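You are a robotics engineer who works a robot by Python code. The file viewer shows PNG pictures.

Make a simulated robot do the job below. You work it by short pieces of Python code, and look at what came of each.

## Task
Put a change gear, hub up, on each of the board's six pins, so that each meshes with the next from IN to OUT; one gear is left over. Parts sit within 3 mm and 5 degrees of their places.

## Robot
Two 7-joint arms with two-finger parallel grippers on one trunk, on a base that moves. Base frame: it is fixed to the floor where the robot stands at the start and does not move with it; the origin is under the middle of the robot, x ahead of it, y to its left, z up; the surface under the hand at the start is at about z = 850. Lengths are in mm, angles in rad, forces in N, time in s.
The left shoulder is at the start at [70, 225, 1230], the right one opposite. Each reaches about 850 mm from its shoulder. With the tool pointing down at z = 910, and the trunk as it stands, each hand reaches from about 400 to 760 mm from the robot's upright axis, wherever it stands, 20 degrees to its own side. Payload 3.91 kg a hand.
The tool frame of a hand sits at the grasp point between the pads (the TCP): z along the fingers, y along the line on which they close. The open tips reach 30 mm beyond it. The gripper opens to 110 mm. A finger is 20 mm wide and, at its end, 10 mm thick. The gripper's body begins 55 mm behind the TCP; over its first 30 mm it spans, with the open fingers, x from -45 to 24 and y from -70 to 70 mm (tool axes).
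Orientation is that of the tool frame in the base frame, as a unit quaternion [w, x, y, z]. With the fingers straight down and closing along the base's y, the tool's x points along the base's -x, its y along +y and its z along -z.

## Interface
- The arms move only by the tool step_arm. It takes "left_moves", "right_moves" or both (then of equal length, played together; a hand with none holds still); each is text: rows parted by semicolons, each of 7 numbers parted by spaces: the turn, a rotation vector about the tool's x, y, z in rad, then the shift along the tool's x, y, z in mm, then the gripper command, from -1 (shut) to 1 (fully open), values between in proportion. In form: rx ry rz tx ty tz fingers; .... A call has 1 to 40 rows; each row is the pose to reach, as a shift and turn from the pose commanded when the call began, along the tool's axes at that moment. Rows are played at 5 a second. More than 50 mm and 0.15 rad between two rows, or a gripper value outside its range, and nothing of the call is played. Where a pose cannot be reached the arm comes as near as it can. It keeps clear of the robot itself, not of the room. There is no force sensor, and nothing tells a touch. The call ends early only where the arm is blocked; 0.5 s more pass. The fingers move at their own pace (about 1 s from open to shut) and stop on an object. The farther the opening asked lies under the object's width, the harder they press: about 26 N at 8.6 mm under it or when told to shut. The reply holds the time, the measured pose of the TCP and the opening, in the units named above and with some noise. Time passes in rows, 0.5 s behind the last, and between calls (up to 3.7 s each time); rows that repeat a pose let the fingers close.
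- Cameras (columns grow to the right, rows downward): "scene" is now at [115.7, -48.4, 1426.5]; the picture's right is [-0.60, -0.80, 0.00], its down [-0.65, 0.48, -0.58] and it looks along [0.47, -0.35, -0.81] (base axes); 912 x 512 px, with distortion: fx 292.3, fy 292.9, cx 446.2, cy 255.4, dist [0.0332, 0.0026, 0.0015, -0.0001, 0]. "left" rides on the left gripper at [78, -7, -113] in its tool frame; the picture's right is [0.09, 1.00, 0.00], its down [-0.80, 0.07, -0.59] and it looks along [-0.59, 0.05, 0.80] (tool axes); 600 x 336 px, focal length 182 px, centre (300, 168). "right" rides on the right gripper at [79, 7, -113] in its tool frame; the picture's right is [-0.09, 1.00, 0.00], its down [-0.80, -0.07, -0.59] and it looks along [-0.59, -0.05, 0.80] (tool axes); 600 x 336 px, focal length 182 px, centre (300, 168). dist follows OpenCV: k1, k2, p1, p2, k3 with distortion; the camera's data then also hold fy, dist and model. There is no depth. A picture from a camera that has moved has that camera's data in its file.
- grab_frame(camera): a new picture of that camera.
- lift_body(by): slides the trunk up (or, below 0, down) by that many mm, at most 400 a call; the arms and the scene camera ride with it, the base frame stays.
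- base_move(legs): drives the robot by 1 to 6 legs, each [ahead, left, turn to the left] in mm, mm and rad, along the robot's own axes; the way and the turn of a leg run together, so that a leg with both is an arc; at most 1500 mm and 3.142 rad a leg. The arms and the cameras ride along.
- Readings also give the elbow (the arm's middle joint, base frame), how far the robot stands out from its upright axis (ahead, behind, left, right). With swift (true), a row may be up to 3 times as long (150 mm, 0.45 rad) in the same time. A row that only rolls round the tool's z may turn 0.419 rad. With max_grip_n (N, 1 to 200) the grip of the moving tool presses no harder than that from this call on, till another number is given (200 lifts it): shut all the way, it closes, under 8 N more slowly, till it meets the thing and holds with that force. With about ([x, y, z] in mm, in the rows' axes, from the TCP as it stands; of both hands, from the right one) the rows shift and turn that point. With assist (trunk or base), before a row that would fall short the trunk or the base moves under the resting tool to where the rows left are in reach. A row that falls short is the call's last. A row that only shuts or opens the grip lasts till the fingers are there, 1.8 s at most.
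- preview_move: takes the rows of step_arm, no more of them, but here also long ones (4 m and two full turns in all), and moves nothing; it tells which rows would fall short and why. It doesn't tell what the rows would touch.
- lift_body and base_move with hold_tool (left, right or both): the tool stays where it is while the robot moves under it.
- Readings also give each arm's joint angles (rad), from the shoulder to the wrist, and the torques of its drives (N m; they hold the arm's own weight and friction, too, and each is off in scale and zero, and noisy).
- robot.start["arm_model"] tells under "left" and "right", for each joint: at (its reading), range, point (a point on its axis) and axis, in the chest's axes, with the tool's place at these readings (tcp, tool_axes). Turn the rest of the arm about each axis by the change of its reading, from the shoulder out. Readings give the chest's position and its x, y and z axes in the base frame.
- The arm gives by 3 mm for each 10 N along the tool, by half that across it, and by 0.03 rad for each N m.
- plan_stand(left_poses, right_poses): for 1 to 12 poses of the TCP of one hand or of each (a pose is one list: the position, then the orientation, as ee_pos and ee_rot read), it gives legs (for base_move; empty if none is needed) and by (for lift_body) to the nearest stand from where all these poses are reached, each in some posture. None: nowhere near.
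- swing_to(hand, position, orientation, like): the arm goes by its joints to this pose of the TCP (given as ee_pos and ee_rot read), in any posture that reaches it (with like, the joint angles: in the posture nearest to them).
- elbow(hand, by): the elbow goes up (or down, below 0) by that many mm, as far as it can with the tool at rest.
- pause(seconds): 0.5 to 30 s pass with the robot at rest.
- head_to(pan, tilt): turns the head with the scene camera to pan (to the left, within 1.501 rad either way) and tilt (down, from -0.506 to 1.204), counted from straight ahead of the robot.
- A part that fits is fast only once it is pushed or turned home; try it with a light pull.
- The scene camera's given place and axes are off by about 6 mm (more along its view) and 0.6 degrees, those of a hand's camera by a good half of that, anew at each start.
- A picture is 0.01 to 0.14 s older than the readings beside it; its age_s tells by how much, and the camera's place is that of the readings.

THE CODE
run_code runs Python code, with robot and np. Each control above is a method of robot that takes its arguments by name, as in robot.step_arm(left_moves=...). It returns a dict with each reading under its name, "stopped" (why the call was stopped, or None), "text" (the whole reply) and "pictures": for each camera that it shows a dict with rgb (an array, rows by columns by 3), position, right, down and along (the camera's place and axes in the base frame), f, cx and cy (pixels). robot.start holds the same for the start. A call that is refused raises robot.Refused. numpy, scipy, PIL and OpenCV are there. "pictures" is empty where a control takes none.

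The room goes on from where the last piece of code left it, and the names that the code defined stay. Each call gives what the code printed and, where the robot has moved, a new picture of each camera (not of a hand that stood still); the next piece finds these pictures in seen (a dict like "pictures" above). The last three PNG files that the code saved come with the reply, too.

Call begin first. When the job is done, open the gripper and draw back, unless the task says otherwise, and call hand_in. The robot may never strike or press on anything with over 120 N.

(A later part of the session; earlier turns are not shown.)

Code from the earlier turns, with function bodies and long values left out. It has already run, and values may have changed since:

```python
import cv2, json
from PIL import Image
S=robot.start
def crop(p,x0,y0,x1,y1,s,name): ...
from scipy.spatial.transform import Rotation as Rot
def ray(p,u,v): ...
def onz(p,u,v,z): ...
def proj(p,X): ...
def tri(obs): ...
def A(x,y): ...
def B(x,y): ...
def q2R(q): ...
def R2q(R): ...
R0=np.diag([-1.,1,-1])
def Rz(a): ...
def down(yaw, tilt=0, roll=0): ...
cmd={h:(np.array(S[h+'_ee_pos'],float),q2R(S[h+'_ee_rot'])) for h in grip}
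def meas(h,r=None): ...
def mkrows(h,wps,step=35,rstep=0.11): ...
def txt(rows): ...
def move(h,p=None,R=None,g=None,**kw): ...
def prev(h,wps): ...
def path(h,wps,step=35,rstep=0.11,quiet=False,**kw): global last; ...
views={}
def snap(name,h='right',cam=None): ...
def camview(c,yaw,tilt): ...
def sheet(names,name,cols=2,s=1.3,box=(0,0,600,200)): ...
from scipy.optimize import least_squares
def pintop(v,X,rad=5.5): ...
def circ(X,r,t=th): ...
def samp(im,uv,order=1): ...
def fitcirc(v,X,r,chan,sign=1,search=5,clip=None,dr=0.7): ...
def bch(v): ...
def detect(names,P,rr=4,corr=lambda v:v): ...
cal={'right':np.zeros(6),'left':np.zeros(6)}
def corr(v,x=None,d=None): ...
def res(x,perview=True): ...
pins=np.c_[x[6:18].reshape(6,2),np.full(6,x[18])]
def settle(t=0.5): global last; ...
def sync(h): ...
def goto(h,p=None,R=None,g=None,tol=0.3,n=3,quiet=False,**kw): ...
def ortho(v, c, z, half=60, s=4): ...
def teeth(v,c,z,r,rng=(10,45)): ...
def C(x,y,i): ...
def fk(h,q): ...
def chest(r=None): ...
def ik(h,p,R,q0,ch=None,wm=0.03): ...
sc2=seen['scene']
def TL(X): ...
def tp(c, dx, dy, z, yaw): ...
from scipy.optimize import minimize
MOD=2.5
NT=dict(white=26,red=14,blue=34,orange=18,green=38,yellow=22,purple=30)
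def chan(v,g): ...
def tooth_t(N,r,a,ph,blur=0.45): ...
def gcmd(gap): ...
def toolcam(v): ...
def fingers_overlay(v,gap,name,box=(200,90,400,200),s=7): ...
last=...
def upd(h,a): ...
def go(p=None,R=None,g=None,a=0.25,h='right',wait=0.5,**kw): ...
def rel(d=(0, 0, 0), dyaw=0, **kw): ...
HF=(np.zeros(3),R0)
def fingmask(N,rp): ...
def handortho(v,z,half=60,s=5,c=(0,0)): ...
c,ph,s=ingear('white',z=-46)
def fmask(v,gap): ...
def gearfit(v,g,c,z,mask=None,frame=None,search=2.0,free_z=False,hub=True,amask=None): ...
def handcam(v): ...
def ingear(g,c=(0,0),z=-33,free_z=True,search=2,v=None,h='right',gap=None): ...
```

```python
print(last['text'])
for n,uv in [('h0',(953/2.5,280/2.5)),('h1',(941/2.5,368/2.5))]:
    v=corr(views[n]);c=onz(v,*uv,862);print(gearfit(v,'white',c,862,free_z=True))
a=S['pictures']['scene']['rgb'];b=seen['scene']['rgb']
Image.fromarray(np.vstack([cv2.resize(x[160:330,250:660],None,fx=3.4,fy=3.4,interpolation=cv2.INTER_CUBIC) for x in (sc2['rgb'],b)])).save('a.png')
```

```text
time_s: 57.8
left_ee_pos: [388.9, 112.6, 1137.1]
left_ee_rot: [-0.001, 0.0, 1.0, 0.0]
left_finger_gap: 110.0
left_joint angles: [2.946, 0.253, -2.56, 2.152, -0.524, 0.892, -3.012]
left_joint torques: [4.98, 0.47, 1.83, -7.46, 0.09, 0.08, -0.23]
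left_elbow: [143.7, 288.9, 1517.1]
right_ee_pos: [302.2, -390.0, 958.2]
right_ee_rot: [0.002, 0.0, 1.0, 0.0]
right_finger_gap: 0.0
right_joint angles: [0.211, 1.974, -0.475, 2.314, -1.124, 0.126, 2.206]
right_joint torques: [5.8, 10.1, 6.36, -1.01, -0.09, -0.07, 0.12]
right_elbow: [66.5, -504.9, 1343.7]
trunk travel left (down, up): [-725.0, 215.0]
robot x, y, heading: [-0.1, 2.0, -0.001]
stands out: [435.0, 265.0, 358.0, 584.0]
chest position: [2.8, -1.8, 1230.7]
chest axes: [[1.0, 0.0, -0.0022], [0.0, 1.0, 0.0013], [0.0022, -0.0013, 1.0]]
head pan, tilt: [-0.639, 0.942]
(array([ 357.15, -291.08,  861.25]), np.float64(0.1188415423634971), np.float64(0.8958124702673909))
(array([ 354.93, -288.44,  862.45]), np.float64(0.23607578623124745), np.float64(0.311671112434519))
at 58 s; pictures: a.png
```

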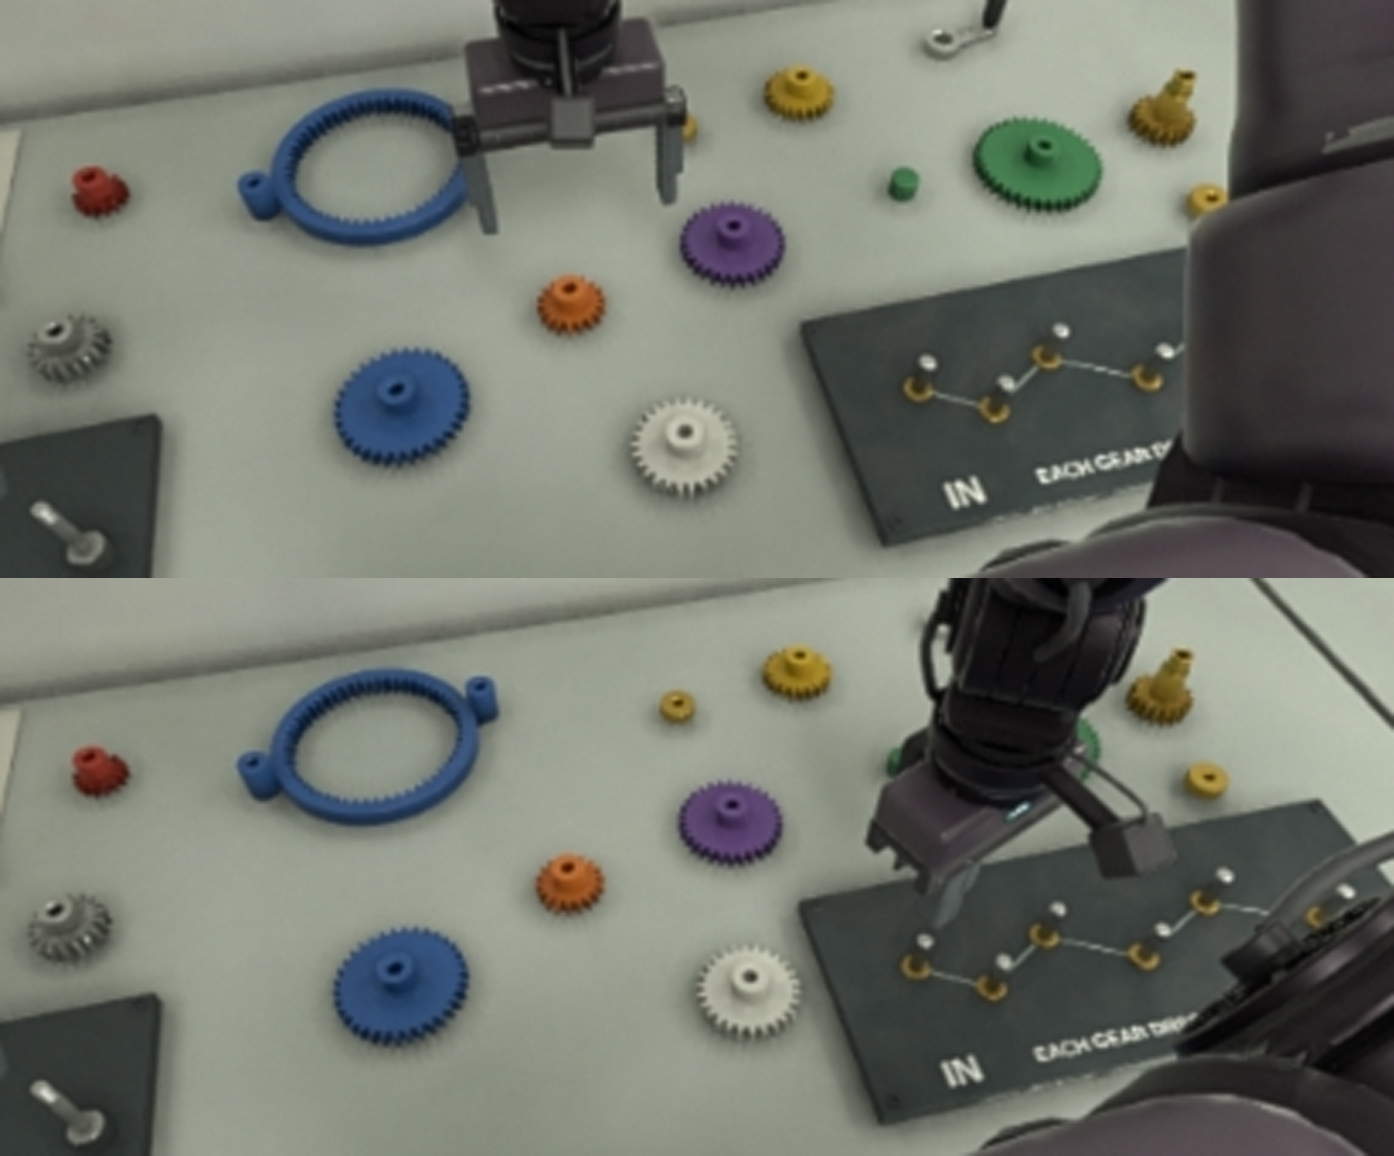

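```python
def ych(v):
    im=v['rgb'].astype(float);return np.clip((im[...,0]-im[...,2])/(im.sum(2)/3+20),0,0.75)
v=corr(views['h0'])
for z in (859,861,863):
  print(z,[round(np.mean([fitcirc(corr(views[n]),np.r_[pins[j,:2],z],rr,ych(views[n]),search=3)[1] for n,j in [('h0',0),('h0',1),('b1',3),('b1',2),('b2',2),('b3',5)]]),3) for rr in (8,8.5,9,9.5,10)])
def det(v,P,zc,m,show=None,rt=4.95,rc=9.0,search=3,js=range(6),collars=True):
    out=[]
    for j in js:
        for kind,X,r,ch in [('t',P[j],rt,bch(v))]+([('c',np.r_[P[j,:2],zc],rc,ych(v))] if collars else []):
            e=proj(v,circ(X,r+1))
            if e[:,0].min()<3 or e[:,0].max()>596 or e[:,1].min()<3 or e[:,1].max()>190:continue
            if samp(m.astype(float),e).max()>0:continue
            c,s,e=fitcirc(v,X,r,ch,search=search)
            out.append((j,kind,c,s))
            if show is not None:
                for q in e[::2]:cv2.circle(show,tuple(np.round((q+.5)*3-.5).astype(int)),1,(255,0,0),-1)
    return out
gaps={n:110 for n in views};gaps.update(h0=0,h1=0,w6=40,wg=23)
names=['b%d'%i for i in range(9)]+['g1','h0','h1','w4','w5','wg']
OB={};shows=[]
for n in names:
    v=corr(views[n]);sh=cv2.resize(v['rgb'],None,fx=3,fy=3,interpolation=cv2.INTER_CUBIC)
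    OB[n]=det(v,pins,861.5,fmask(v,gaps[n]),sh)
    if n in('h1','b2'):shows.append(sh[:450,:1400])
Image.fromarray(np.vstack(shows)).save('a.png')
def res(x):
    P=x[6:18].reshape(6,2);out=[];D=x[21:].reshape(-1,6)
    for i,n in enumerate(names):
        w=corr(views[n],x[:6],D[i]);w['f']=w['f']+x[20]
        X=np.array([[*P[j],x[18] if k=='t' else x[19]] for j,k,c,s in OB[n]])
        sg=np.array([.15 if k=='t' else .25 for j,k,c,s in OB[n]])
        out+=list(((proj(w,X)-np.array([o[2] for o in OB[n]]))/sg[:,None]).ravel())
    out+=list(x[:3]/2.5)+list(x[3:6]/5)+[x[20]/0.3]
    out+=list((D/np.array([.8,.8,.8,2.5,2.5,2.5])).ravel())
    return np.array(out)
x0=np.r_[cal['right'],pins[:,:2].ravel(),897,861.5,0,np.zeros(6*len(names))]
sol=least_squares(res,x0,loss='soft_l1');x=sol.x
cov=np.linalg.inv(sol.jac.T@sol.jac);sd=np.sqrt(np.diag(cov))
print('cal',x[:6],sd[:6]);P=x[6:18].reshape(6,2);print(P,x[18:21],sd[6:21])
print(x[21:].reshape(-1,6).std(0));nr=2*sum(len(OB[n]) for n in names);print('rms',np.sqrt(np.mean(res(x)[:nr]**2)))
print(np.linalg.norm(np.diff(P,axis=0),axis=1))
```

```text
859 [np.float64(0.158), np.float64(0.175), np.float64(0.203), np.float64(0.227), np.float64(0.249)]
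861 [np.float64(0.159), np.float64(0.18), np.float64(0.207), np.float64(0.231), np.float64(0.252)]
863 [np.float64(0.16), np.float64(0.185), np.float64(0.211), np.float64(0.234), np.float64(0.253)]
cal [ 3.41  1.33 -0.92 -1.41 -7.7  -3.05] [0.67 0.7  1.8  1.31 1.74 2.23]
[[ 301.29 -390.72]
 [ 260.45 -419.46]
 [ 267.89 -479.02]
 [ 217.53 -519.94]
 [ 221.39 -589.87]
 [ 166.62 -641.09]] [895.77 862.13   2.17] [0.67 0.71 0.65 0.67 0.65 0.65 0.65 0.63 0.7  0.68 0.78 0.76 1.86 1.89 0.55]
[0.78 0.95 0.95 1.87 6.4  1.35]
rms 1.6991519968617355
[49.94 60.02 64.9  70.04 74.98]
at 58 s; pictures: a.png
```

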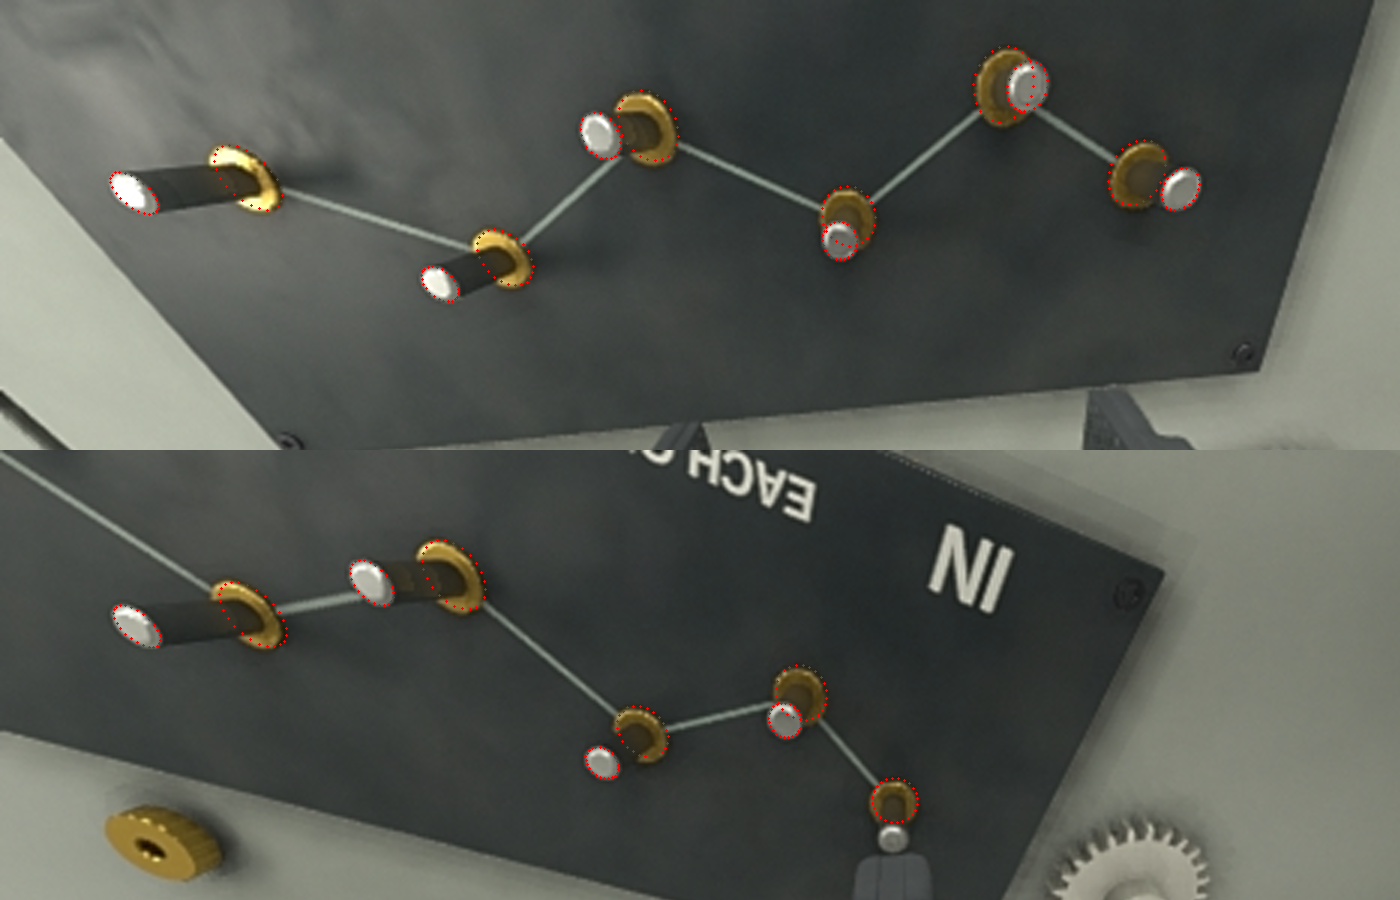

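```python
def fitcirc(v,X,r,chan,sign=1,search=5,clip=None,dr=0.7,occ=None):
    c=proj(v,X)[0];e=proj(v,circ(X,r))
    tn=np.roll(e,-1,0)-np.roll(e,1,0);n=np.c_[tn[:,1],-tn[:,0]];n/=np.linalg.norm(n,axis=1)[:,None]
    if np.mean(np.sum(n*(e-c),1))<0:n=-n
    if occ is not None:
        hull=cv2.convexHull(proj(v,occ).astype(np.float32))
        k=np.array([cv2.pointPolygonTest(hull,(float(a),float(b)),True)<-0.8 for a,b in e]);e=e[k];n=n[k]
    best=np.zeros(2)
    for rg,st in [(search,0.5),(0.6,0.1),(0.1,0.025)]:
        g=np.arange(-rg,rg+1e-6,st);G=np.stack(np.meshgrid(g,g),-1).reshape(-1,2)+best
        d=sign*(samp(chan,e[None]-dr*n[None]+G[:,None])-samp(chan,e[None]+dr*n[None]+G[:,None]))
        if clip:d=np.clip(d,-clip,clip)
        sco=d.mean(1);best=G[sco.argmax()]
    return c+best,sco.max(),e+best
def lum(v):return np.sqrt(v['rgb'].astype(float)@[.45,.5,.05])
def pinocc(p,zc,zt):return np.vstack([circ(np.r_[p[:2],zc],5),circ(np.r_[p[:2],zt],5)])
print([(rr,round(np.mean([fitcirc(corr(views[n]),np.r_[pins[j,:2],862],rr,lum(views[n]),search=3,occ=pinocc(pins[j],862,897))[1] for n,j in [('h0',0),('h0',1),('b1',3),('b1',2),('b2',2),('b3',5)]]),3)) for rr in (8,8.25,8.5,8.75,9,9.25,9.5)])
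print([(rr,round(np.mean([fitcirc(corr(views[n]),pins[j],rr,np.sqrt(views[n]['rgb'][...,2].astype(float)),search=3)[1] for n,j in [('h0',0),('h0',1),('b1',3),('b1',2),('b2',2),('b3',5)]]),3)) for rr in (4.25,4.5,4.75,5,5.25)])
def bch(v):return np.sqrt(np.clip(v['rgb'][...,2].astype(float),35,150))
def det(v,P,zc,m,show=None,rt=4.9,rc=9.0,search=3,js=range(6),collars=range(6)):
    out=[]
    for j in js:
        for kind,X,r,ch,occ in [('t',P[j],rt,bch(v),None)]+([('c',np.r_[P[j,:2],zc],rc,lum(v),pinocc(P[j],zc,P[j,2]))] if j in collars else []):
            e=proj(v,circ(X,r+1))
            if e[:,0].min()<3 or e[:,0].max()>596 or e[:,1].min()<3 or e[:,1].max()>190:continue
            if samp(m.astype(float),e).max()>0:continue
            c,s,e=fitcirc(v,X,r,ch,search=search,occ=occ,clip=2.5)
            out.append((j,kind,c,s))
            if show is not None:
                for q in e[::2]:cv2.circle(show,tuple(np.round((q+.5)*3-.5).astype(int)),1,(255,0,0),-1)
    return out
OB={};shows=[]
for n in names:
    v=corr(views[n]);sh=cv2.resize(v['rgb'],None,fx=3,fy=3,interpolation=cv2.INTER_CUBIC)
    OB[n]=det(v,pins,862,fmask(v,gaps[n]),sh)
    if n in('h1','b2'):shows.append(sh[:450,:1400])
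Image.fromarray(np.vstack(shows)).save('a.png')
sol=least_squares(res,x0,loss='soft_l1');x=sol.x
cov=np.linalg.inv(sol.jac.T@sol.jac);sd=np.sqrt(np.diag(cov))
print('cal',x[:6],sd[:6]);P=x[6:18].reshape(6,2);print(P,x[18:21],sd[6:21])
print(x[21:].reshape(-1,6));nr=2*sum(len(OB[n]) for n in names);print('rms',np.sqrt(np.mean(res(x)[:nr]**2)))
print(np.linalg.norm(np.diff(P,axis=0),axis=1))
```

```text
[(8, np.float64(1.858)), (8.25, np.float64(1.963)), (8.5, np.float64(2.095)), (8.75, np.float64(2.27)), (9, np.float64(2.504)), (9.25, np.float64(2.663)), (9.5, np.float64(2.557))]
[(4.25, np.float64(2.575)), (4.5, np.float64(2.917)), (4.75, np.float64(3.357)), (5, np.float64(3.47)), (5.25, np.float64(3.153))]
cal [ 1.39  0.85 -0.67 -3.78 -1.1  -2.23] [0.63 0.62 1.7  1.27 1.39 2.06]
[[ 301.37 -390.6 ]
 [ 260.56 -419.33]
 [ 267.92 -478.91]
 [ 217.43 -519.88]
 [ 221.14 -589.72]
 [ 166.45 -640.99]] [896.77 865.     0.2 ] [0.65 0.68 0.62 0.63 0.61 0.61 0.6  0.59 0.64 0.63 0.71 0.72 1.74 1.77 0.32]
[[ 0.34  0.91 -0.56  0.63 -0.56 -0.65]
 [-0.5   0.04  0.16  0.62 -1.26 -0.08]
 [-0.47  0.72  0.2   1.02 -0.04 -0.19]
 [ 0.2   0.54 -0.13  0.82 -2.72 -0.07]
 [-0.35 -1.3  -0.96 -0.1  -0.89  2.64]
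 [-0.29 -0.35 -0.62  0.23 -0.85  3.23]
 [-0.96 -1.37  0.16 -0.34 -0.34 -2.87]
 [ 0.42 -0.43 -0.13 -0.76 -2.45 -2.45]
 [ 0.86  0.34 -0.64 -1.09  0.19  1.78]
 [-0.38  0.52  1.28 -0.3   0.12 -1.57]
 [-0.14 -0.02  0.75  1.47 -1.03 -0.62]
 [-0.07  0.15 -0.07  1.51  0.22  0.9 ]
 [ 0.61 -1.19  0.03 -0.51  0.11  1.04]
 [ 0.54  2.39  0.51 -3.03 14.14  0.01]
 [ 0.2  -0.67  0.21 -2.05  1.17  0.22]]
rms 1.4239303598781787
[49.91 60.03 65.03 69.94 74.95]
at 58 s; pictures: a.png
```

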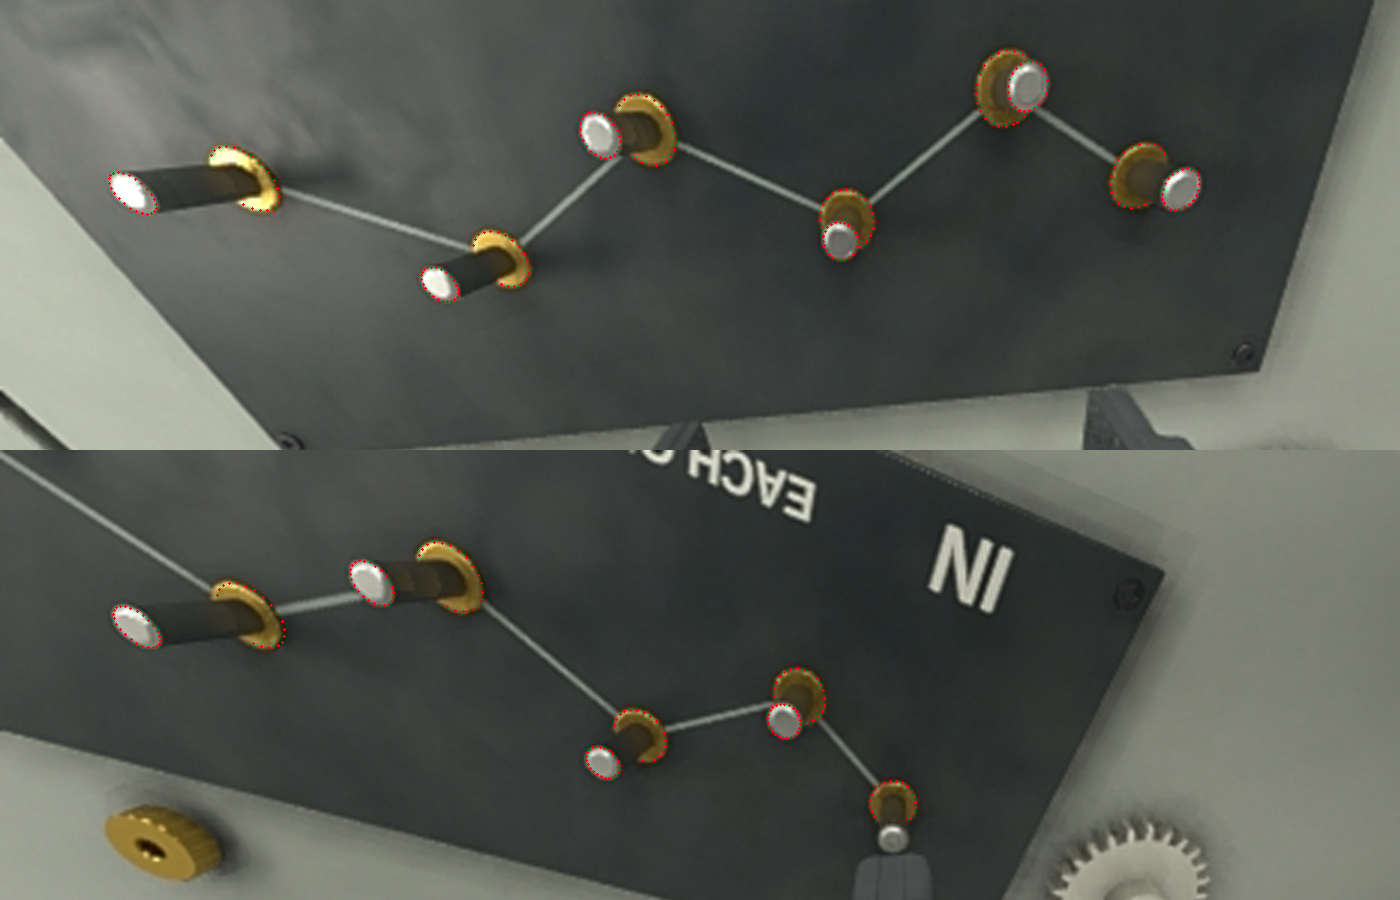

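```python
for it in range(2):
    PP=np.c_[x[6:18].reshape(6,2),np.full(6,x[18])];D=x[21:].reshape(-1,6)
    for i,n in enumerate(names):
        v=corr(views[n],x[:6],D[i]*(n!='w5'));OB[n]=det(v,PP,x[19],fmask(v,gaps[n]),rc=9.05,search=3.5)
    def res2(y):
        y=y.copy();y[20]=0;P=y[6:18].reshape(6,2)
        return np.r_[res(y),(np.linalg.norm(np.diff(P,axis=0),axis=1)-[50,60,65,70,75])/0.1]
    x[21:]=0
    sol=least_squares(res2,x,loss='soft_l1');x=sol.x
print('cal',x[:6]);P=x[6:18].reshape(6,2);print(P,x[18:21]);nr=2*sum(len(OB[n]) for n in names);print('rms',np.sqrt(np.mean(res(x)[:nr]**2)),x[21:].reshape(-1,6).std(0))
cal['right']=x[:6].copy();PINS=np.c_[P,np.full(6,x[18])];ZC=x[19]
def pick(g,c,yaw,zt=-32.2,zh=960,gap=42,h='right',close=True):
    R=down(yaw)
    if not go([c[0],c[1],zh],R,gcmd(gap),h=h):return
    if not go([c[0],c[1],918],R,h=h,step=25):return
    c1,ph,hole=ingear(g,z=-56,search=4,h=h)
    rel([c1[0],c1[1],c1[2]+40],h=h,step=15)
    c1,ph,hole=ingear(g,z=-40,h=h)
    assert abs(c1[0])<3 and abs(c1[1])<3 and abs(c1[2]+40)<3
    rel([c1[0],c1[1],c1[2]-zt],h=h,step=8)
    ingear(g,z=zt,h=h)
    if close:
        go(g=-1,a=0,h=h);settle(0.5)
        return ingear(g,z=zt,h=h)
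gi=pick('white',[357,-291],0)
print(last['right_joint torques'],last['right_joint angles'])
rel([0,0,5]);ingear('white');print(last['right_joint torques'])
rel([0,25,0],step=12);ingear('white')
Image.fromarray(handortho(views['t'],-33,60,7)).save('a.png')
```

```text
cal [ 1.56  0.73 -0.74 -4.83 -3.04 -1.05]
[[ 301.68 -390.61]
 [ 260.77 -419.34]
 [ 268.06 -478.95]
 [ 217.48 -519.83]
 [ 221.08 -589.7 ]
 [ 166.32 -640.9 ]] [897.06 865.87  72.53]
rms 247.68071262064848 [0.53 0.71 0.73 1.01 0.79 1.79]
right at [ 359.4 -290.3  960. ] err [2.4 0.7 0. ] rot err [-6. -4. -2.] gap 41.3
right at [ 358.5 -290.6  919.8] err [1.5 0.4 1.8] rot err [ 0.  2. -2.] gap 41.3
white in hand frame [ -2.65  -0.72 -57.06] phase 6.99 score 0.86 hole [ -3.19  -0.76 -41.56] px [296.72 135.59]
right at [ 354.  -291.7  901.1] err [-0.85 -0.03 -0.27] rot err [ 0.   3.5 -1.5] gap 41.3
white in hand frame [  0.22   0.5  -38.52] phase 7.02 score 0.83 hole [ -0.4    0.52 -23.02] px [298.3  148.12]
right at [ 355.9 -290.9  894.2] err [ 0.84  0.27 -0.84] rot err [ 2.   3.5 -1.5] gap 41.3
white in hand frame [  0.38   0.02 -31.42] phase 6.96 score 0.79 hole [ -0.02  -0.   -15.92] px [297.7  152.91]
right at [ 356.2 -291.4  894.6] err [ 1.14 -0.23 -0.44] rot err [-0.  -0.5 -1.5] gap 23.1
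white in hand frame [  0.47   0.03 -31.88] phase 6.84 score 0.84 hole [ -0.19   0.03 -16.38] px [297.72 152.44]
[11.21, 5.37, 5.6, 0.1, 0.02, 0.03, 0.16] [-0.826, 2.183, 0.365, 2.217, -0.894, 0.014, 2.585]
right at [ 355.9 -292.2  899. ] err [ 0.83 -1.03 -1.04] rot err [-0.  -0.5 -1.5] gap 23.1
white in hand frame [  0.5    0.02 -31.99] phase 6.85 score 0.82 hole [ -0.09  -0.01 -16.49] px [297.68 152.47]
[11.07, 5.53, 5.81, -0.1, 0.05, 0.0, 0.16]
right at [ 353.9 -265.1  898.6] err [-1.18  1.07 -1.44] rot err [-0.  -0.5 -1.5] gap 23.1
white in hand frame [  0.55  -0.01 -32.02] phase 6.87 score 0.82 hole [ -0.09  -0.03 -16.52] px [297.66 152.45]
at 68 s; pictures: scene, right, a.png
```

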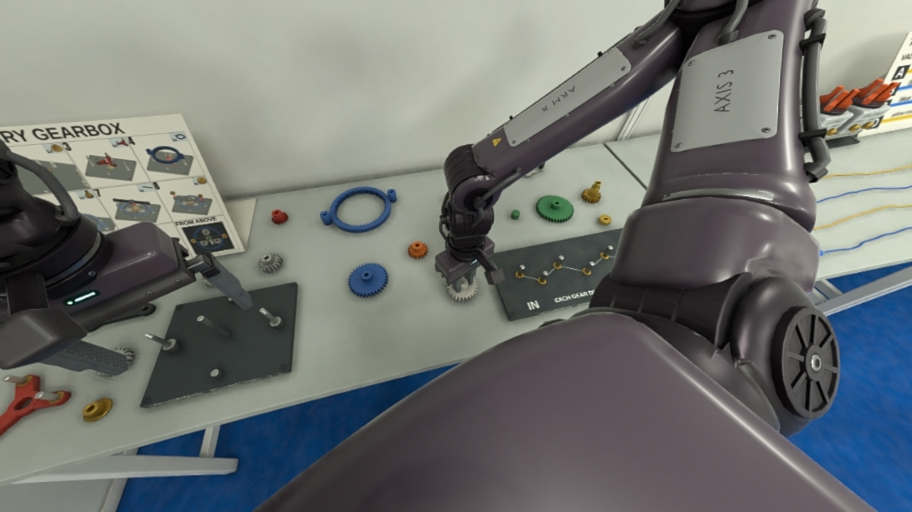

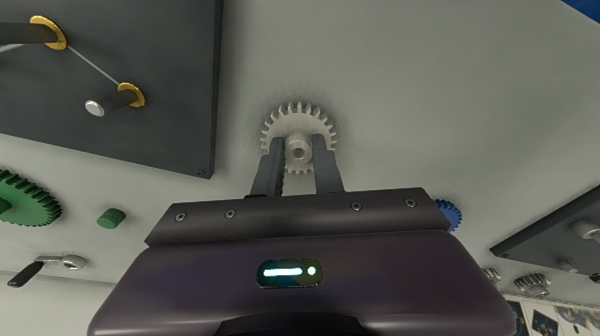

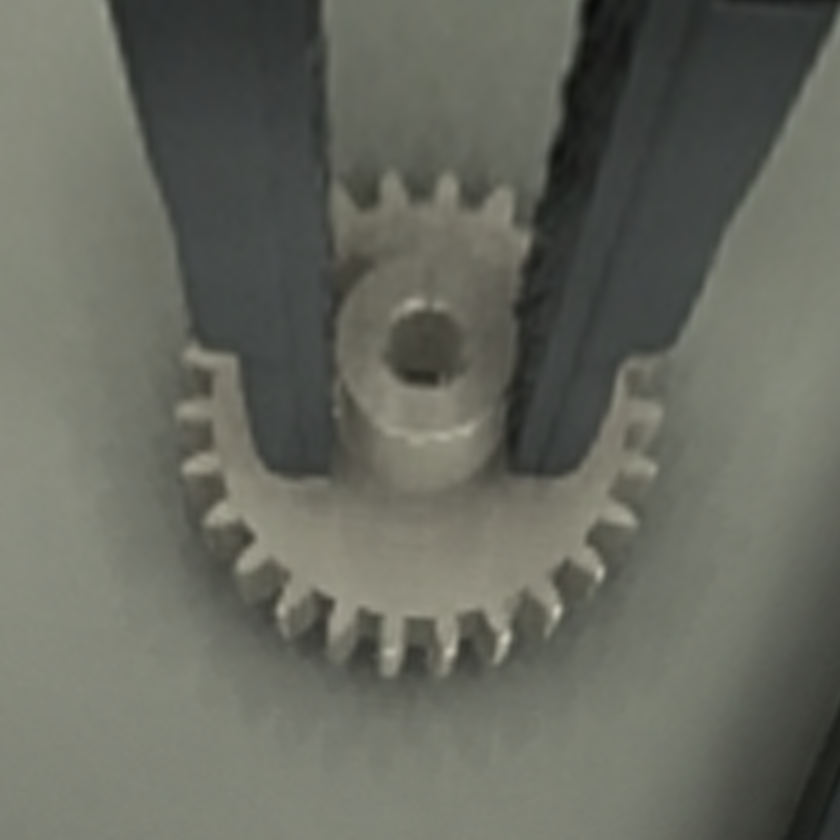

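```python
def held():return 20<last['right_finger_gap']<26
go([cmd['right'][0][0],cmd['right'][0][1],954],step=12);ingear('white',z=-32)
assert held()
go([345,-310,954],step=10);ingear('white',z=-32);print(last['right_joint angles'])
assert held()
go([PINS[0,0]+30,PINS[0,1],954],step=10);ingear('white',z=-32);print(last['right_joint angles']);views['h2']=views['t']
assert held()
go([PINS[0,0],PINS[0,1],952],down(0),step=10);gi=ingear('white',z=-32);print(last['right_joint angles']);views['h3']=views['t']
sheet(['h2','h3'],'a.png',1,2.5)
```

```text
right at [ 354.4 -266.9  953.1] err [-0.68 -0.73 -0.9 ] rot err [-0.  -0.5 -1.5] gap 23.1
white in hand frame [  0.54  -0.26 -31.83] phase 6.54 score 0.63 hole [ -0.2    0.07 -16.33] px [297.76 152.46]
right at [ 344.2 -310.3  953.7] err [-0.8 -0.3 -0.3] rot err [-0.   -0.37 -1.12] gap 23.1
white in hand frame [  1.62  -0.17 -34.1 ] phase 6.58 score 0.51 hole [  1.24  -0.   -18.6 ] px [297.86 152.49]
[-0.511, 2.044, 0.288, 2.304, -1.098, 0.126, 2.525]
right at [ 331.7 -390.8  953.3] err [ 0.02 -0.19 -0.7 ] rot err [ 2.   -0.28 -0.84] gap 23.1
white in hand frame [  0.38  -0.2  -32.15] phase 6.42 score 0.52 hole [ -0.05   0.14 -16.65] px [297.87 152.39]
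[-0.021, 1.93, -0.229, 2.218, -1.157, 0.138, 2.211]
right at [ 301.3 -392.1  952.9] err [-0.38 -1.49  0.9 ] rot err [ 0.  0. -2.] gap 23.1
white in hand frame [ -0.25   0.06 -31.37] phase 6.84 score 0.59 hole [ -0.53   0.23 -15.87] px [297.92 152.4 ]
[0.155, 2.011, -0.461, 2.314, -1.07, 0.133, 2.213]
at 77 s; pictures: scene, right, a.png
```

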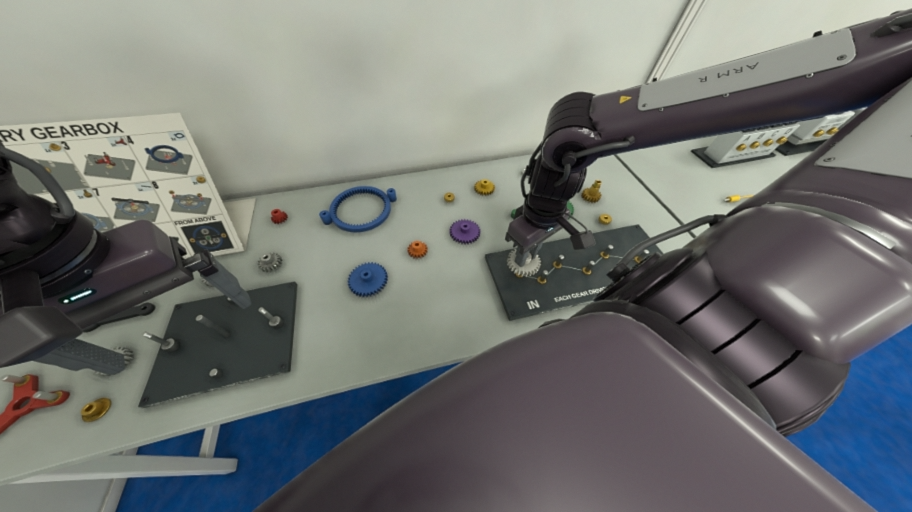

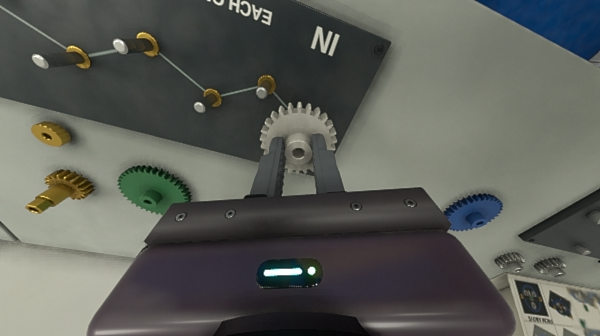

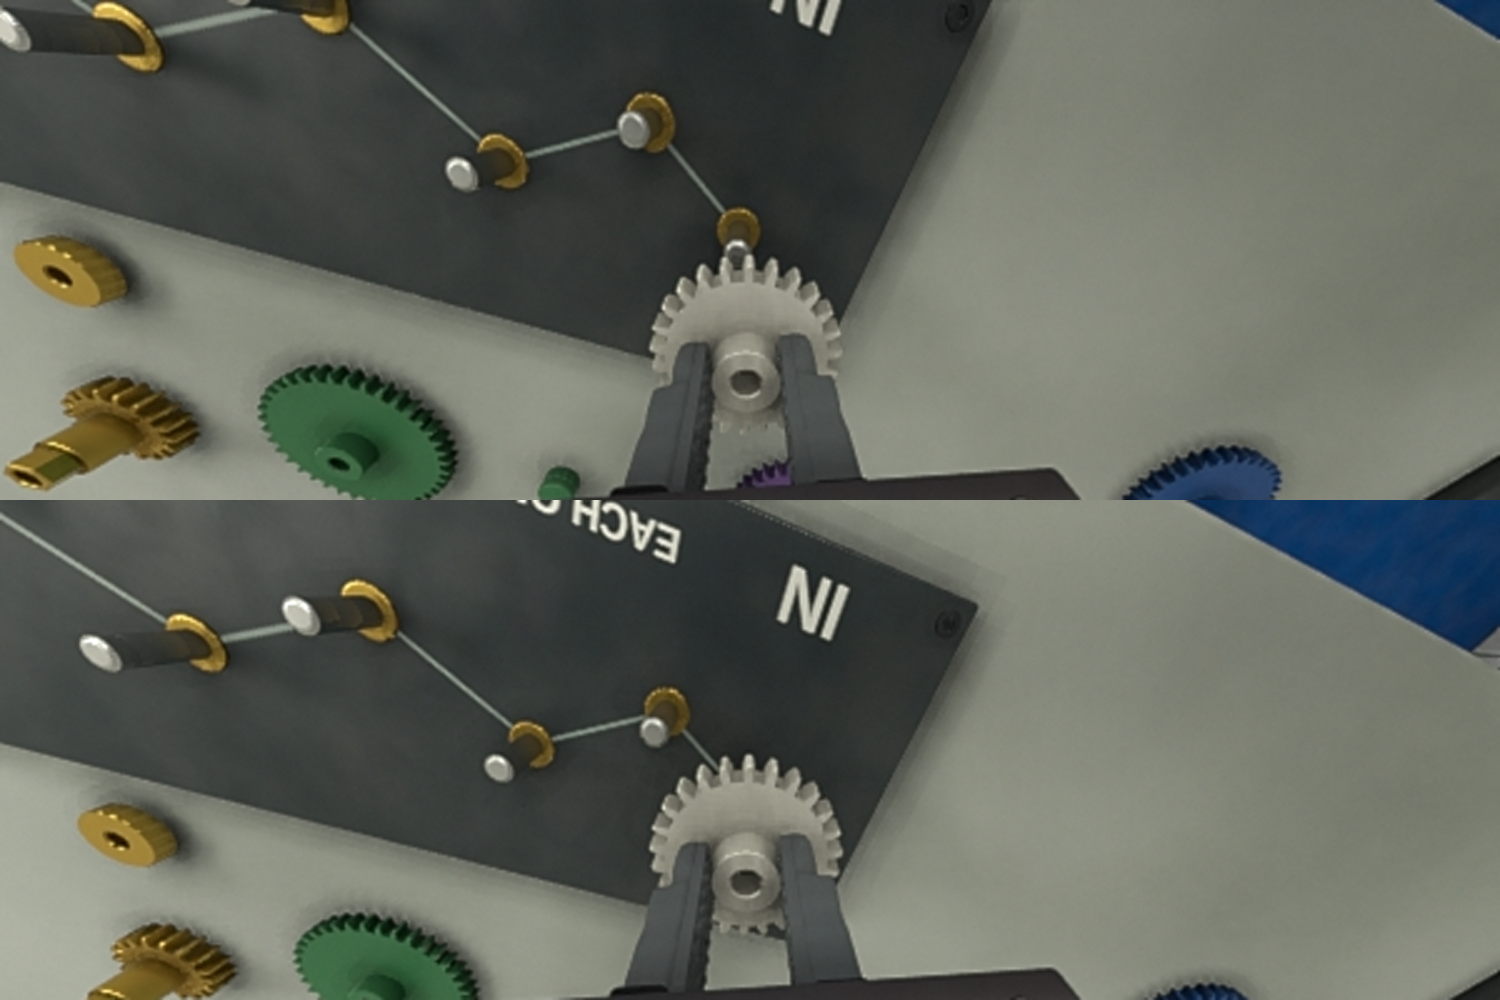

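```python
def camat(v,p,R):
    w=toolcam(v);w['position']=p+R@w['position']
    for k in['right','down','along']:w[k]=R@w[k]
    return w
placed={}   # pin index -> gear
def gmask(v,g,gc):
    m=fmask(v,last['right_finger_gap']);w=handcam(v)
    if g:
        r=MOD*NT[g]/2+3.5
        P=np.vstack([circ(gc,r),circ(gc+[0,0,-12],r)])
        cv2.fillConvexPoly(m,cv2.convexHull(np.round(proj(w,P)).astype(np.int32)),1)
    return m
BOFF=np.zeros(3)
def locate(v,g=None,gc=None,search=4,show=None,quiet=False,p0=None,sp=3):
    pc,Rc=v['cmd'];pc=pc+BOFF if p0 is None else p0
    m=gmask(v,g,gc);p,R=pc,Rc
    for it in range(2):
        w=camat(v,p,R);sh=cv2.resize(v['rgb'],None,fx=3,fy=3,interpolation=cv2.INTER_CUBIC)
        ob=det(w,PINS,ZC,m,sh,rc=9.05,search=search if it==0 else 1.5,js=[j for j in range(6) if j not in placed],collars=[j for j in range(6) if j not in placed])
        X=np.array([[*PINS[j,:2],PINS[j,2] if k=='t' else ZC] for j,k,c,s in ob]);U=np.array([o[2] for o in ob]);sg=np.array([.15 if k=='t' else .25 for j,k,c,s in ob])
        def f(y):
            w=camat(v,pc+y[:3],Rot.from_rotvec(y[3:]/1000).as_matrix()@Rc)
            return np.r_[((proj(w,X)-U)/sg[:,None]).ravel(),y[:3]/sp,y[3:]/[2.5,2.5,4]]
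        s=least_squares(f,np.zeros(6),loss='soft_l1');y=s.x
        p,R=pc+y[:3],Rot.from_rotvec(y[3:]/1000).as_matrix()@Rc
    if not quiet:print('located',p,'d',y,'n',len(ob),'res',np.round((f(y)[:2*len(ob)].reshape(-1,2)*sg[:,None]).ravel(),1))
    if show:Image.fromarray(sh[:600,150:1650]).save(show)
    return p,R
def misalign(j,p,R,gc):
    # world offset from the bore's lower end to the pin
    b=p+R@R0@(gc+[0,0,-12]);return PINS[j]-b
GC=np.array([0.45,0.1,-31.9])
for n in['h2','h3']:
    p,R=locate(views[n],'white',GC,show='a.png');print(misalign(0,p,R,GC))
d=misalign(0,p,R,GC)
go(cmd['right'][0]+[d[0],d[1],d[2]+5],a=0,step=5)
v=snap('h4');p,R=locate(v,'white',GC,show='a.png');print(misalign(0,p,R,GC))
```

```text
located [ 332.17 -390.76  953.6 ] d [ 0.48 -0.13 -0.2   1.39  0.88  0.18] n 4 res [-0.1  0.1  0.2 -0.2 -0.   0.   0.2 -0.2]
[-30.89  -0.01 -12.65]
located [ 301.62 -390.97  953.09] d [-0.07  0.01  0.94  5.43  0.79 -1.93] n 8 res [ 0.2  0.  -0.1  0.  -0.2  0.1  0.  -0.3 -0.1 -0.   0.4  0.   0.2  0.1 -0.4 -0.4]
[ -0.33   0.03 -12.13]
right at [ 300.7 -390.3  946. ] err [-0.66  0.65  0.98] rot err [ 2.  -0.5 -1.5] gap 23.1
located [ 301.6  -390.82  946.42] d [ 0.25  0.13  1.4   2.12 -0.74 -2.48] n 8 res [-0.1  0.  -0.  -0.   0.1  0.2  0.2 -0.1 -0.1 -0.1  0.   0.1  0.  -0.1 -0.   0.2]
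[-0.38  0.02 -5.46]
at 78 s; pictures: scene, right, a.png
```

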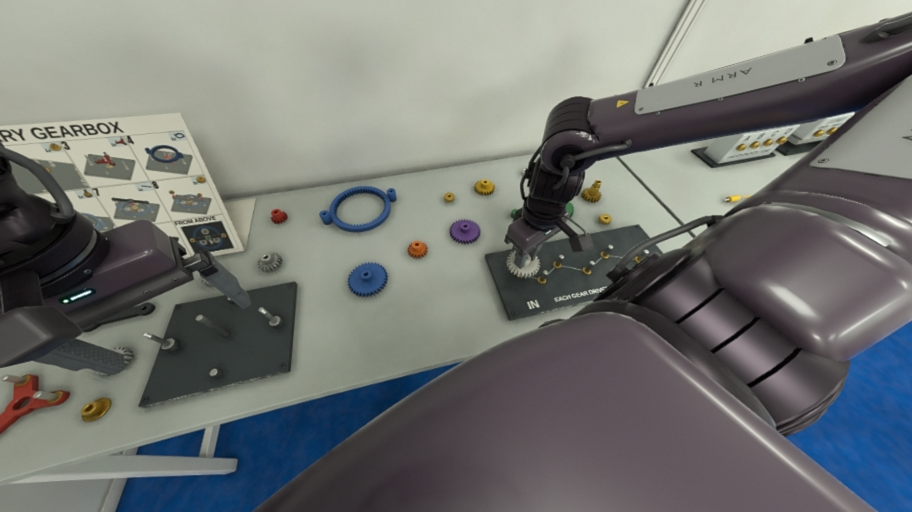

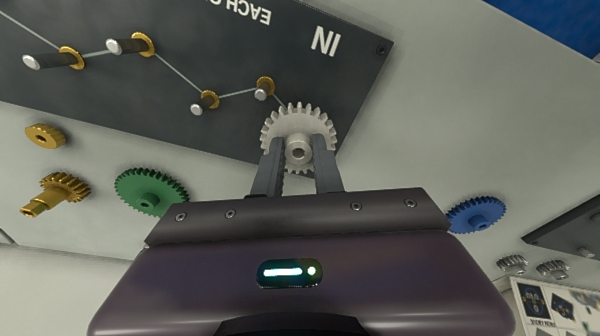

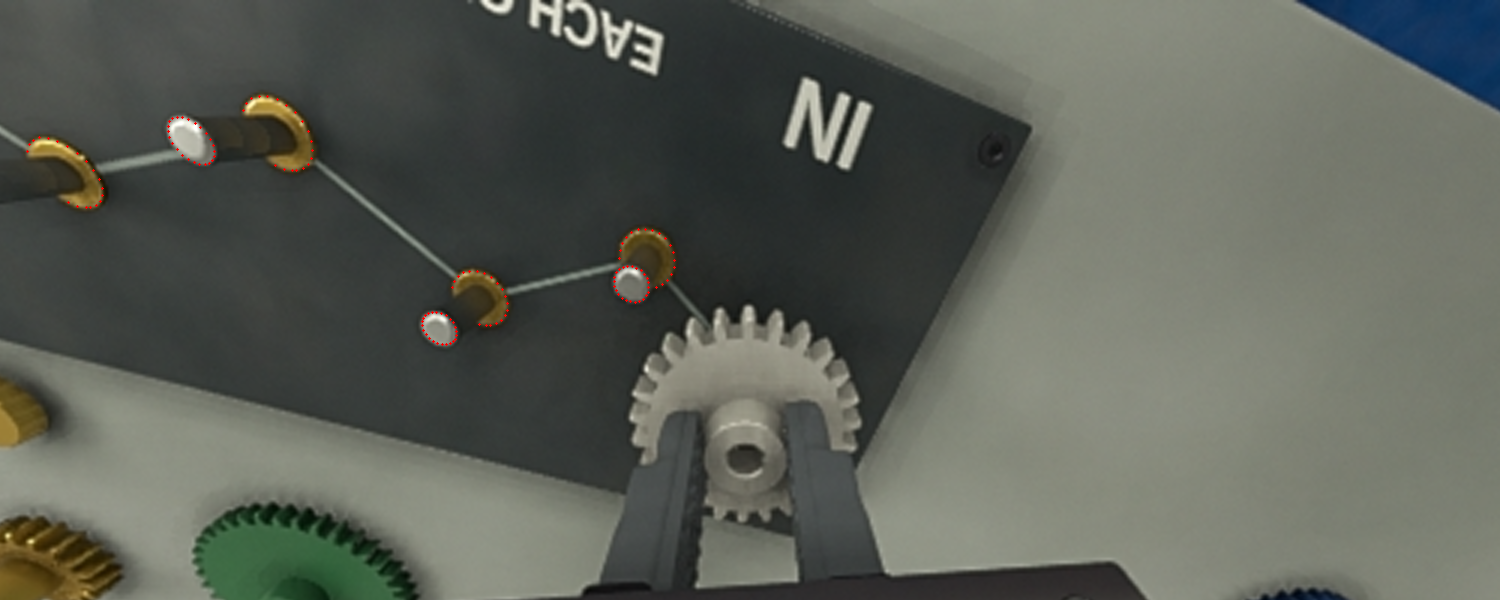

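```python
def holepx(v,g,gc):
    w=handcam(v);hc,hs,_=fitcirc(w,gc+[0,0,14.7],5.4,chan(w,g),-1,search=3);return hc
def lower(j,g,gc,dz,dxy=(0,0),step=3):
    go(cmd['right'][0]+[dxy[0],dxy[1],-dz],a=0,step=step,quiet=True)
    v=snap('t');p,R=locate(v,g,gc,quiet=True);d=misalign(j,p,R,gc)
    print('dz',dz,'d',d,'loc-cmd',p-cmd['right'][0],'meas-cmd',meas('right')[0]-cmd['right'][0],'hole',holepx(v,g,gc),'tq',last['right_joint torques'][:4],'gap',last['right_finger_gap'])
    return d,p-cmd['right'][0]
d,e0=lower(0,'white',GC,3,(-0.35,0))
for i in range(3):
    d,e=lower(0,'white',GC,2.5)
    if e[2]-e0[2]>1.5:print('held up');break
```

```text
dz 3 d [ 0.42 -0.73 -2.25] loc-cmd [-0.2   0.82  1.19] meas-cmd [-0.91  0.75 -0.12] hole [297.88 152.41] tq [6.85, 11.27, 6.11, -0.61] gap 23.1
dz 2.5 d [0.31 0.53 0.13] loc-cmd [-0.02 -0.43  1.31] meas-cmd [-0.11 -0.55  0.08] hole [297.88 152.41] tq [6.58, 10.88, 6.0, -0.53] gap 23.1
dz 2.5 d [0.51 0.11 2.  ] loc-cmd [-0.25 -0.04  1.93] meas-cmd [-0.71  0.35  1.18] hole [297.91 152.41] tq [6.56, 10.81, 6.41, -1.12] gap 23.1
dz 2.5 d [0.22 0.29 4.97] loc-cmd [ 0.04 -0.2   1.46] meas-cmd [-0.21 -0.05  0.48] hole [297.91 152.41] tq [7.24, 11.28, 6.46, -0.93] gap 23.1
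at 83 s; pictures: scene, right
```

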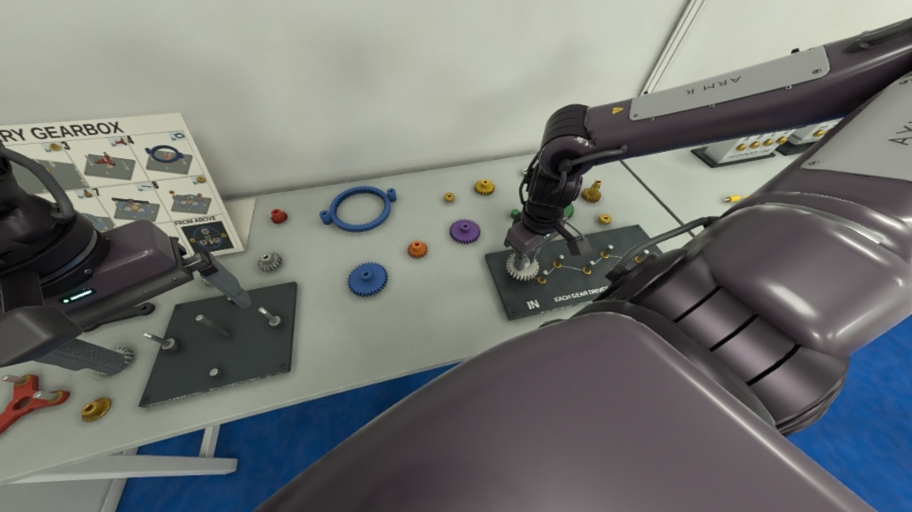

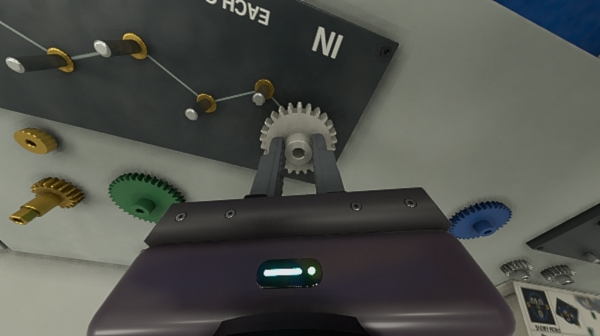

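```python
for dz in [7,7,7,3,2,1.5]:
    d,e=lower(0,'white',GC,dz)
    if e[2]-1.4>1.2:print('held up');break
crop(views['t'],200,60,400,200,6,'a.png')
```

```text
dz 7 d [ 0.23 -0.08 12.19] loc-cmd [0.11 0.42 1.25] meas-cmd [-0.61 -0.55  0.68] hole [297.98 152.34] tq [6.8, 9.99, 6.74, 0.58] gap 23.1
dz 7 d [ 0.33  0.07 20.17] loc-cmd [-0.07  0.19  0.27] meas-cmd [-1.21  0.65  0.58] hole [297.98 152.34] tq [7.53, 11.62, 6.46, -0.4] gap 23.1
dz 7 d [ 0.39  0.   27.13] loc-cmd [-0.13  0.24  0.31] meas-cmd [-1.01  1.25 -0.32] hole [298.01 152.36] tq [7.05, 11.4, 6.16, 0.3] gap 23.1
dz 3 d [ 0.68 -0.3  29.79] loc-cmd [-0.48  0.57  0.65] meas-cmd [-0.01  0.45  0.58] hole [297.93 152.29] tq [6.85, 11.17, 5.95, 0.84] gap 23.1
dz 2 d [ 0.45 -0.11 30.43] loc-cmd [-0.18  0.32  2.01] meas-cmd [0.19 0.45 2.18] hole [298.03 152.26] tq [6.65, 11.02, 5.69, -0.05] gap 23.1
dz 1.5 d [ 0.42 -0.1  30.54] loc-cmd [-0.15  0.38  3.4 ] meas-cmd [0.19 0.45 3.68] hole [298.28 152.29] tq [5.89, 10.13, 5.33, -0.22] gap 23.1
held up
at 90 s; pictures: scene, right, a.png
```

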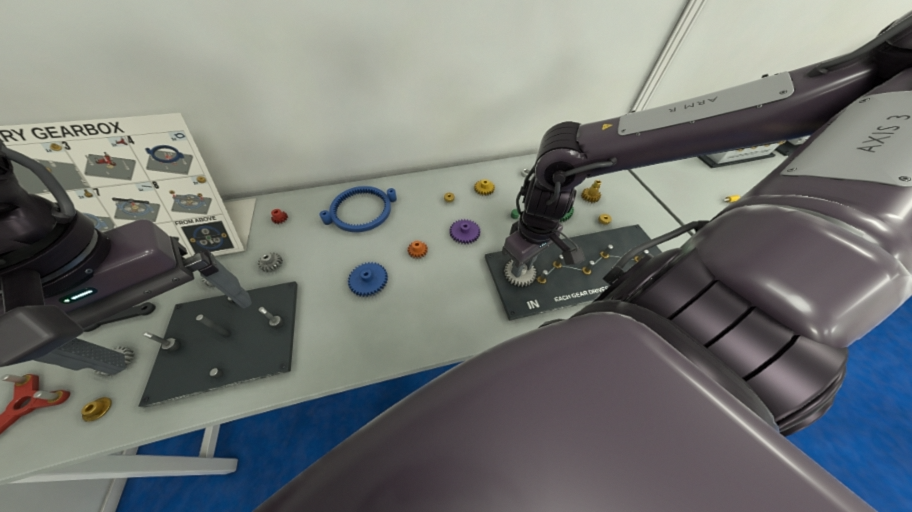

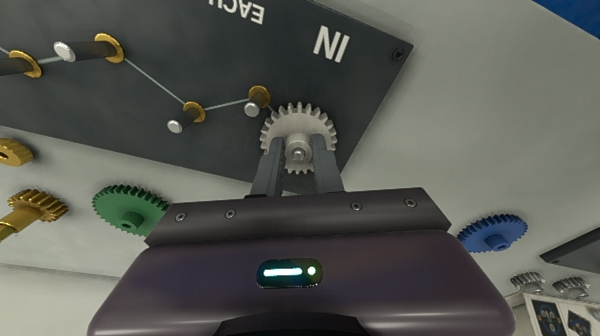

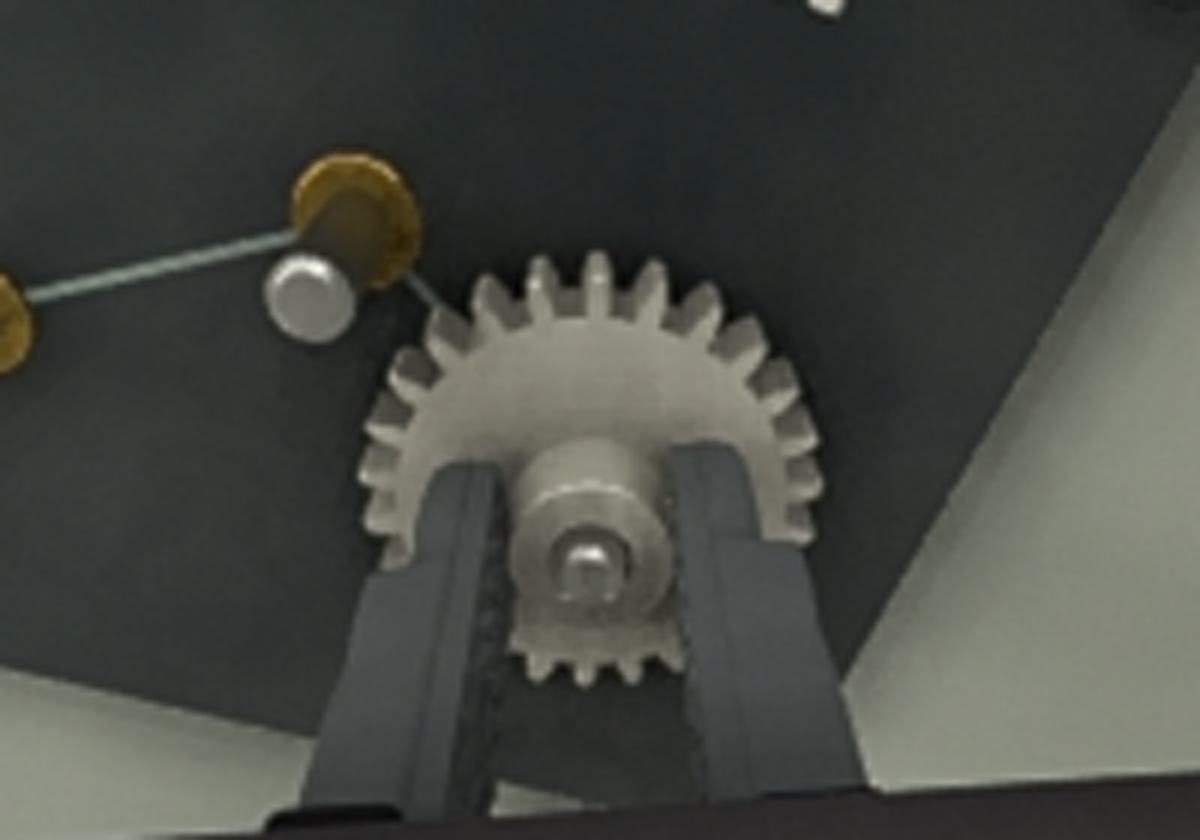

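```python
go(cmd['right'][0]+[0,0,2.5],a=0,quiet=True)
go(g=gcmd(38),a=0);settle(0.5)
go(cmd['right'][0]+[0,0,25],a=0,step=10);placed[0]='white'
go(cmd['right'][0]+[40,-20,30],step=25)
v=snap('p1');p,R=locate(v);w=camat(v,p,R)
print(gearfit(w,'white',PINS[0],878,free_z=True),PINS[0])
v=views['b7']
for u,w_ in [(680,900),(680,995)]:
    d=ray(v,u/1.3,(w_-780)/1.3);o=v['position'];print([o+d*(yy-o[1])/d[1] for yy in(-80,0,80)])
crop(views['b7'],380,0,600,336,3,'a.png')
```

```text
right at [ 301.3 -391.1  910.6] err [ 0.29 -0.15  1.08] rot err [4.  1.5 0.5] gap 38.2
right at [ 301.5 -390.5  933.7] err [ 0.49  0.45 -0.82] rot err [4.  1.5 0.5] gap 38.2
right at [ 342.4 -412.6  965.6] err [ 1.39 -1.65  1.08] rot err [4.  3.5 0.5] gap 38.2
located [ 341.74 -410.16  967.68] d [ 0.49  1.15  2.91  0.62 -0.98 -1.05] n 4 res [-0.  -0.1  0.   0.4 -0.1 -0.   0.3 -0. ]
(array([ 301.04, -390.63,  881.62]), np.float64(0.12066736785032607), np.float64(0.9401140739255895)) [ 301.68 -390.61  897.06]
[array([-209.37,  -80.  ,  526.25]), array([-277.8 ,    0.  ,  438.01]), array([-346.22,   80.  ,  349.77])]
[array([-37.51, -80.  , 741.08]), array([-78.36,   0.  , 687.31]), array([-119.2 ,   80.  ,  633.55])]
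at 96 s; pictures: scene, right, a.png
```

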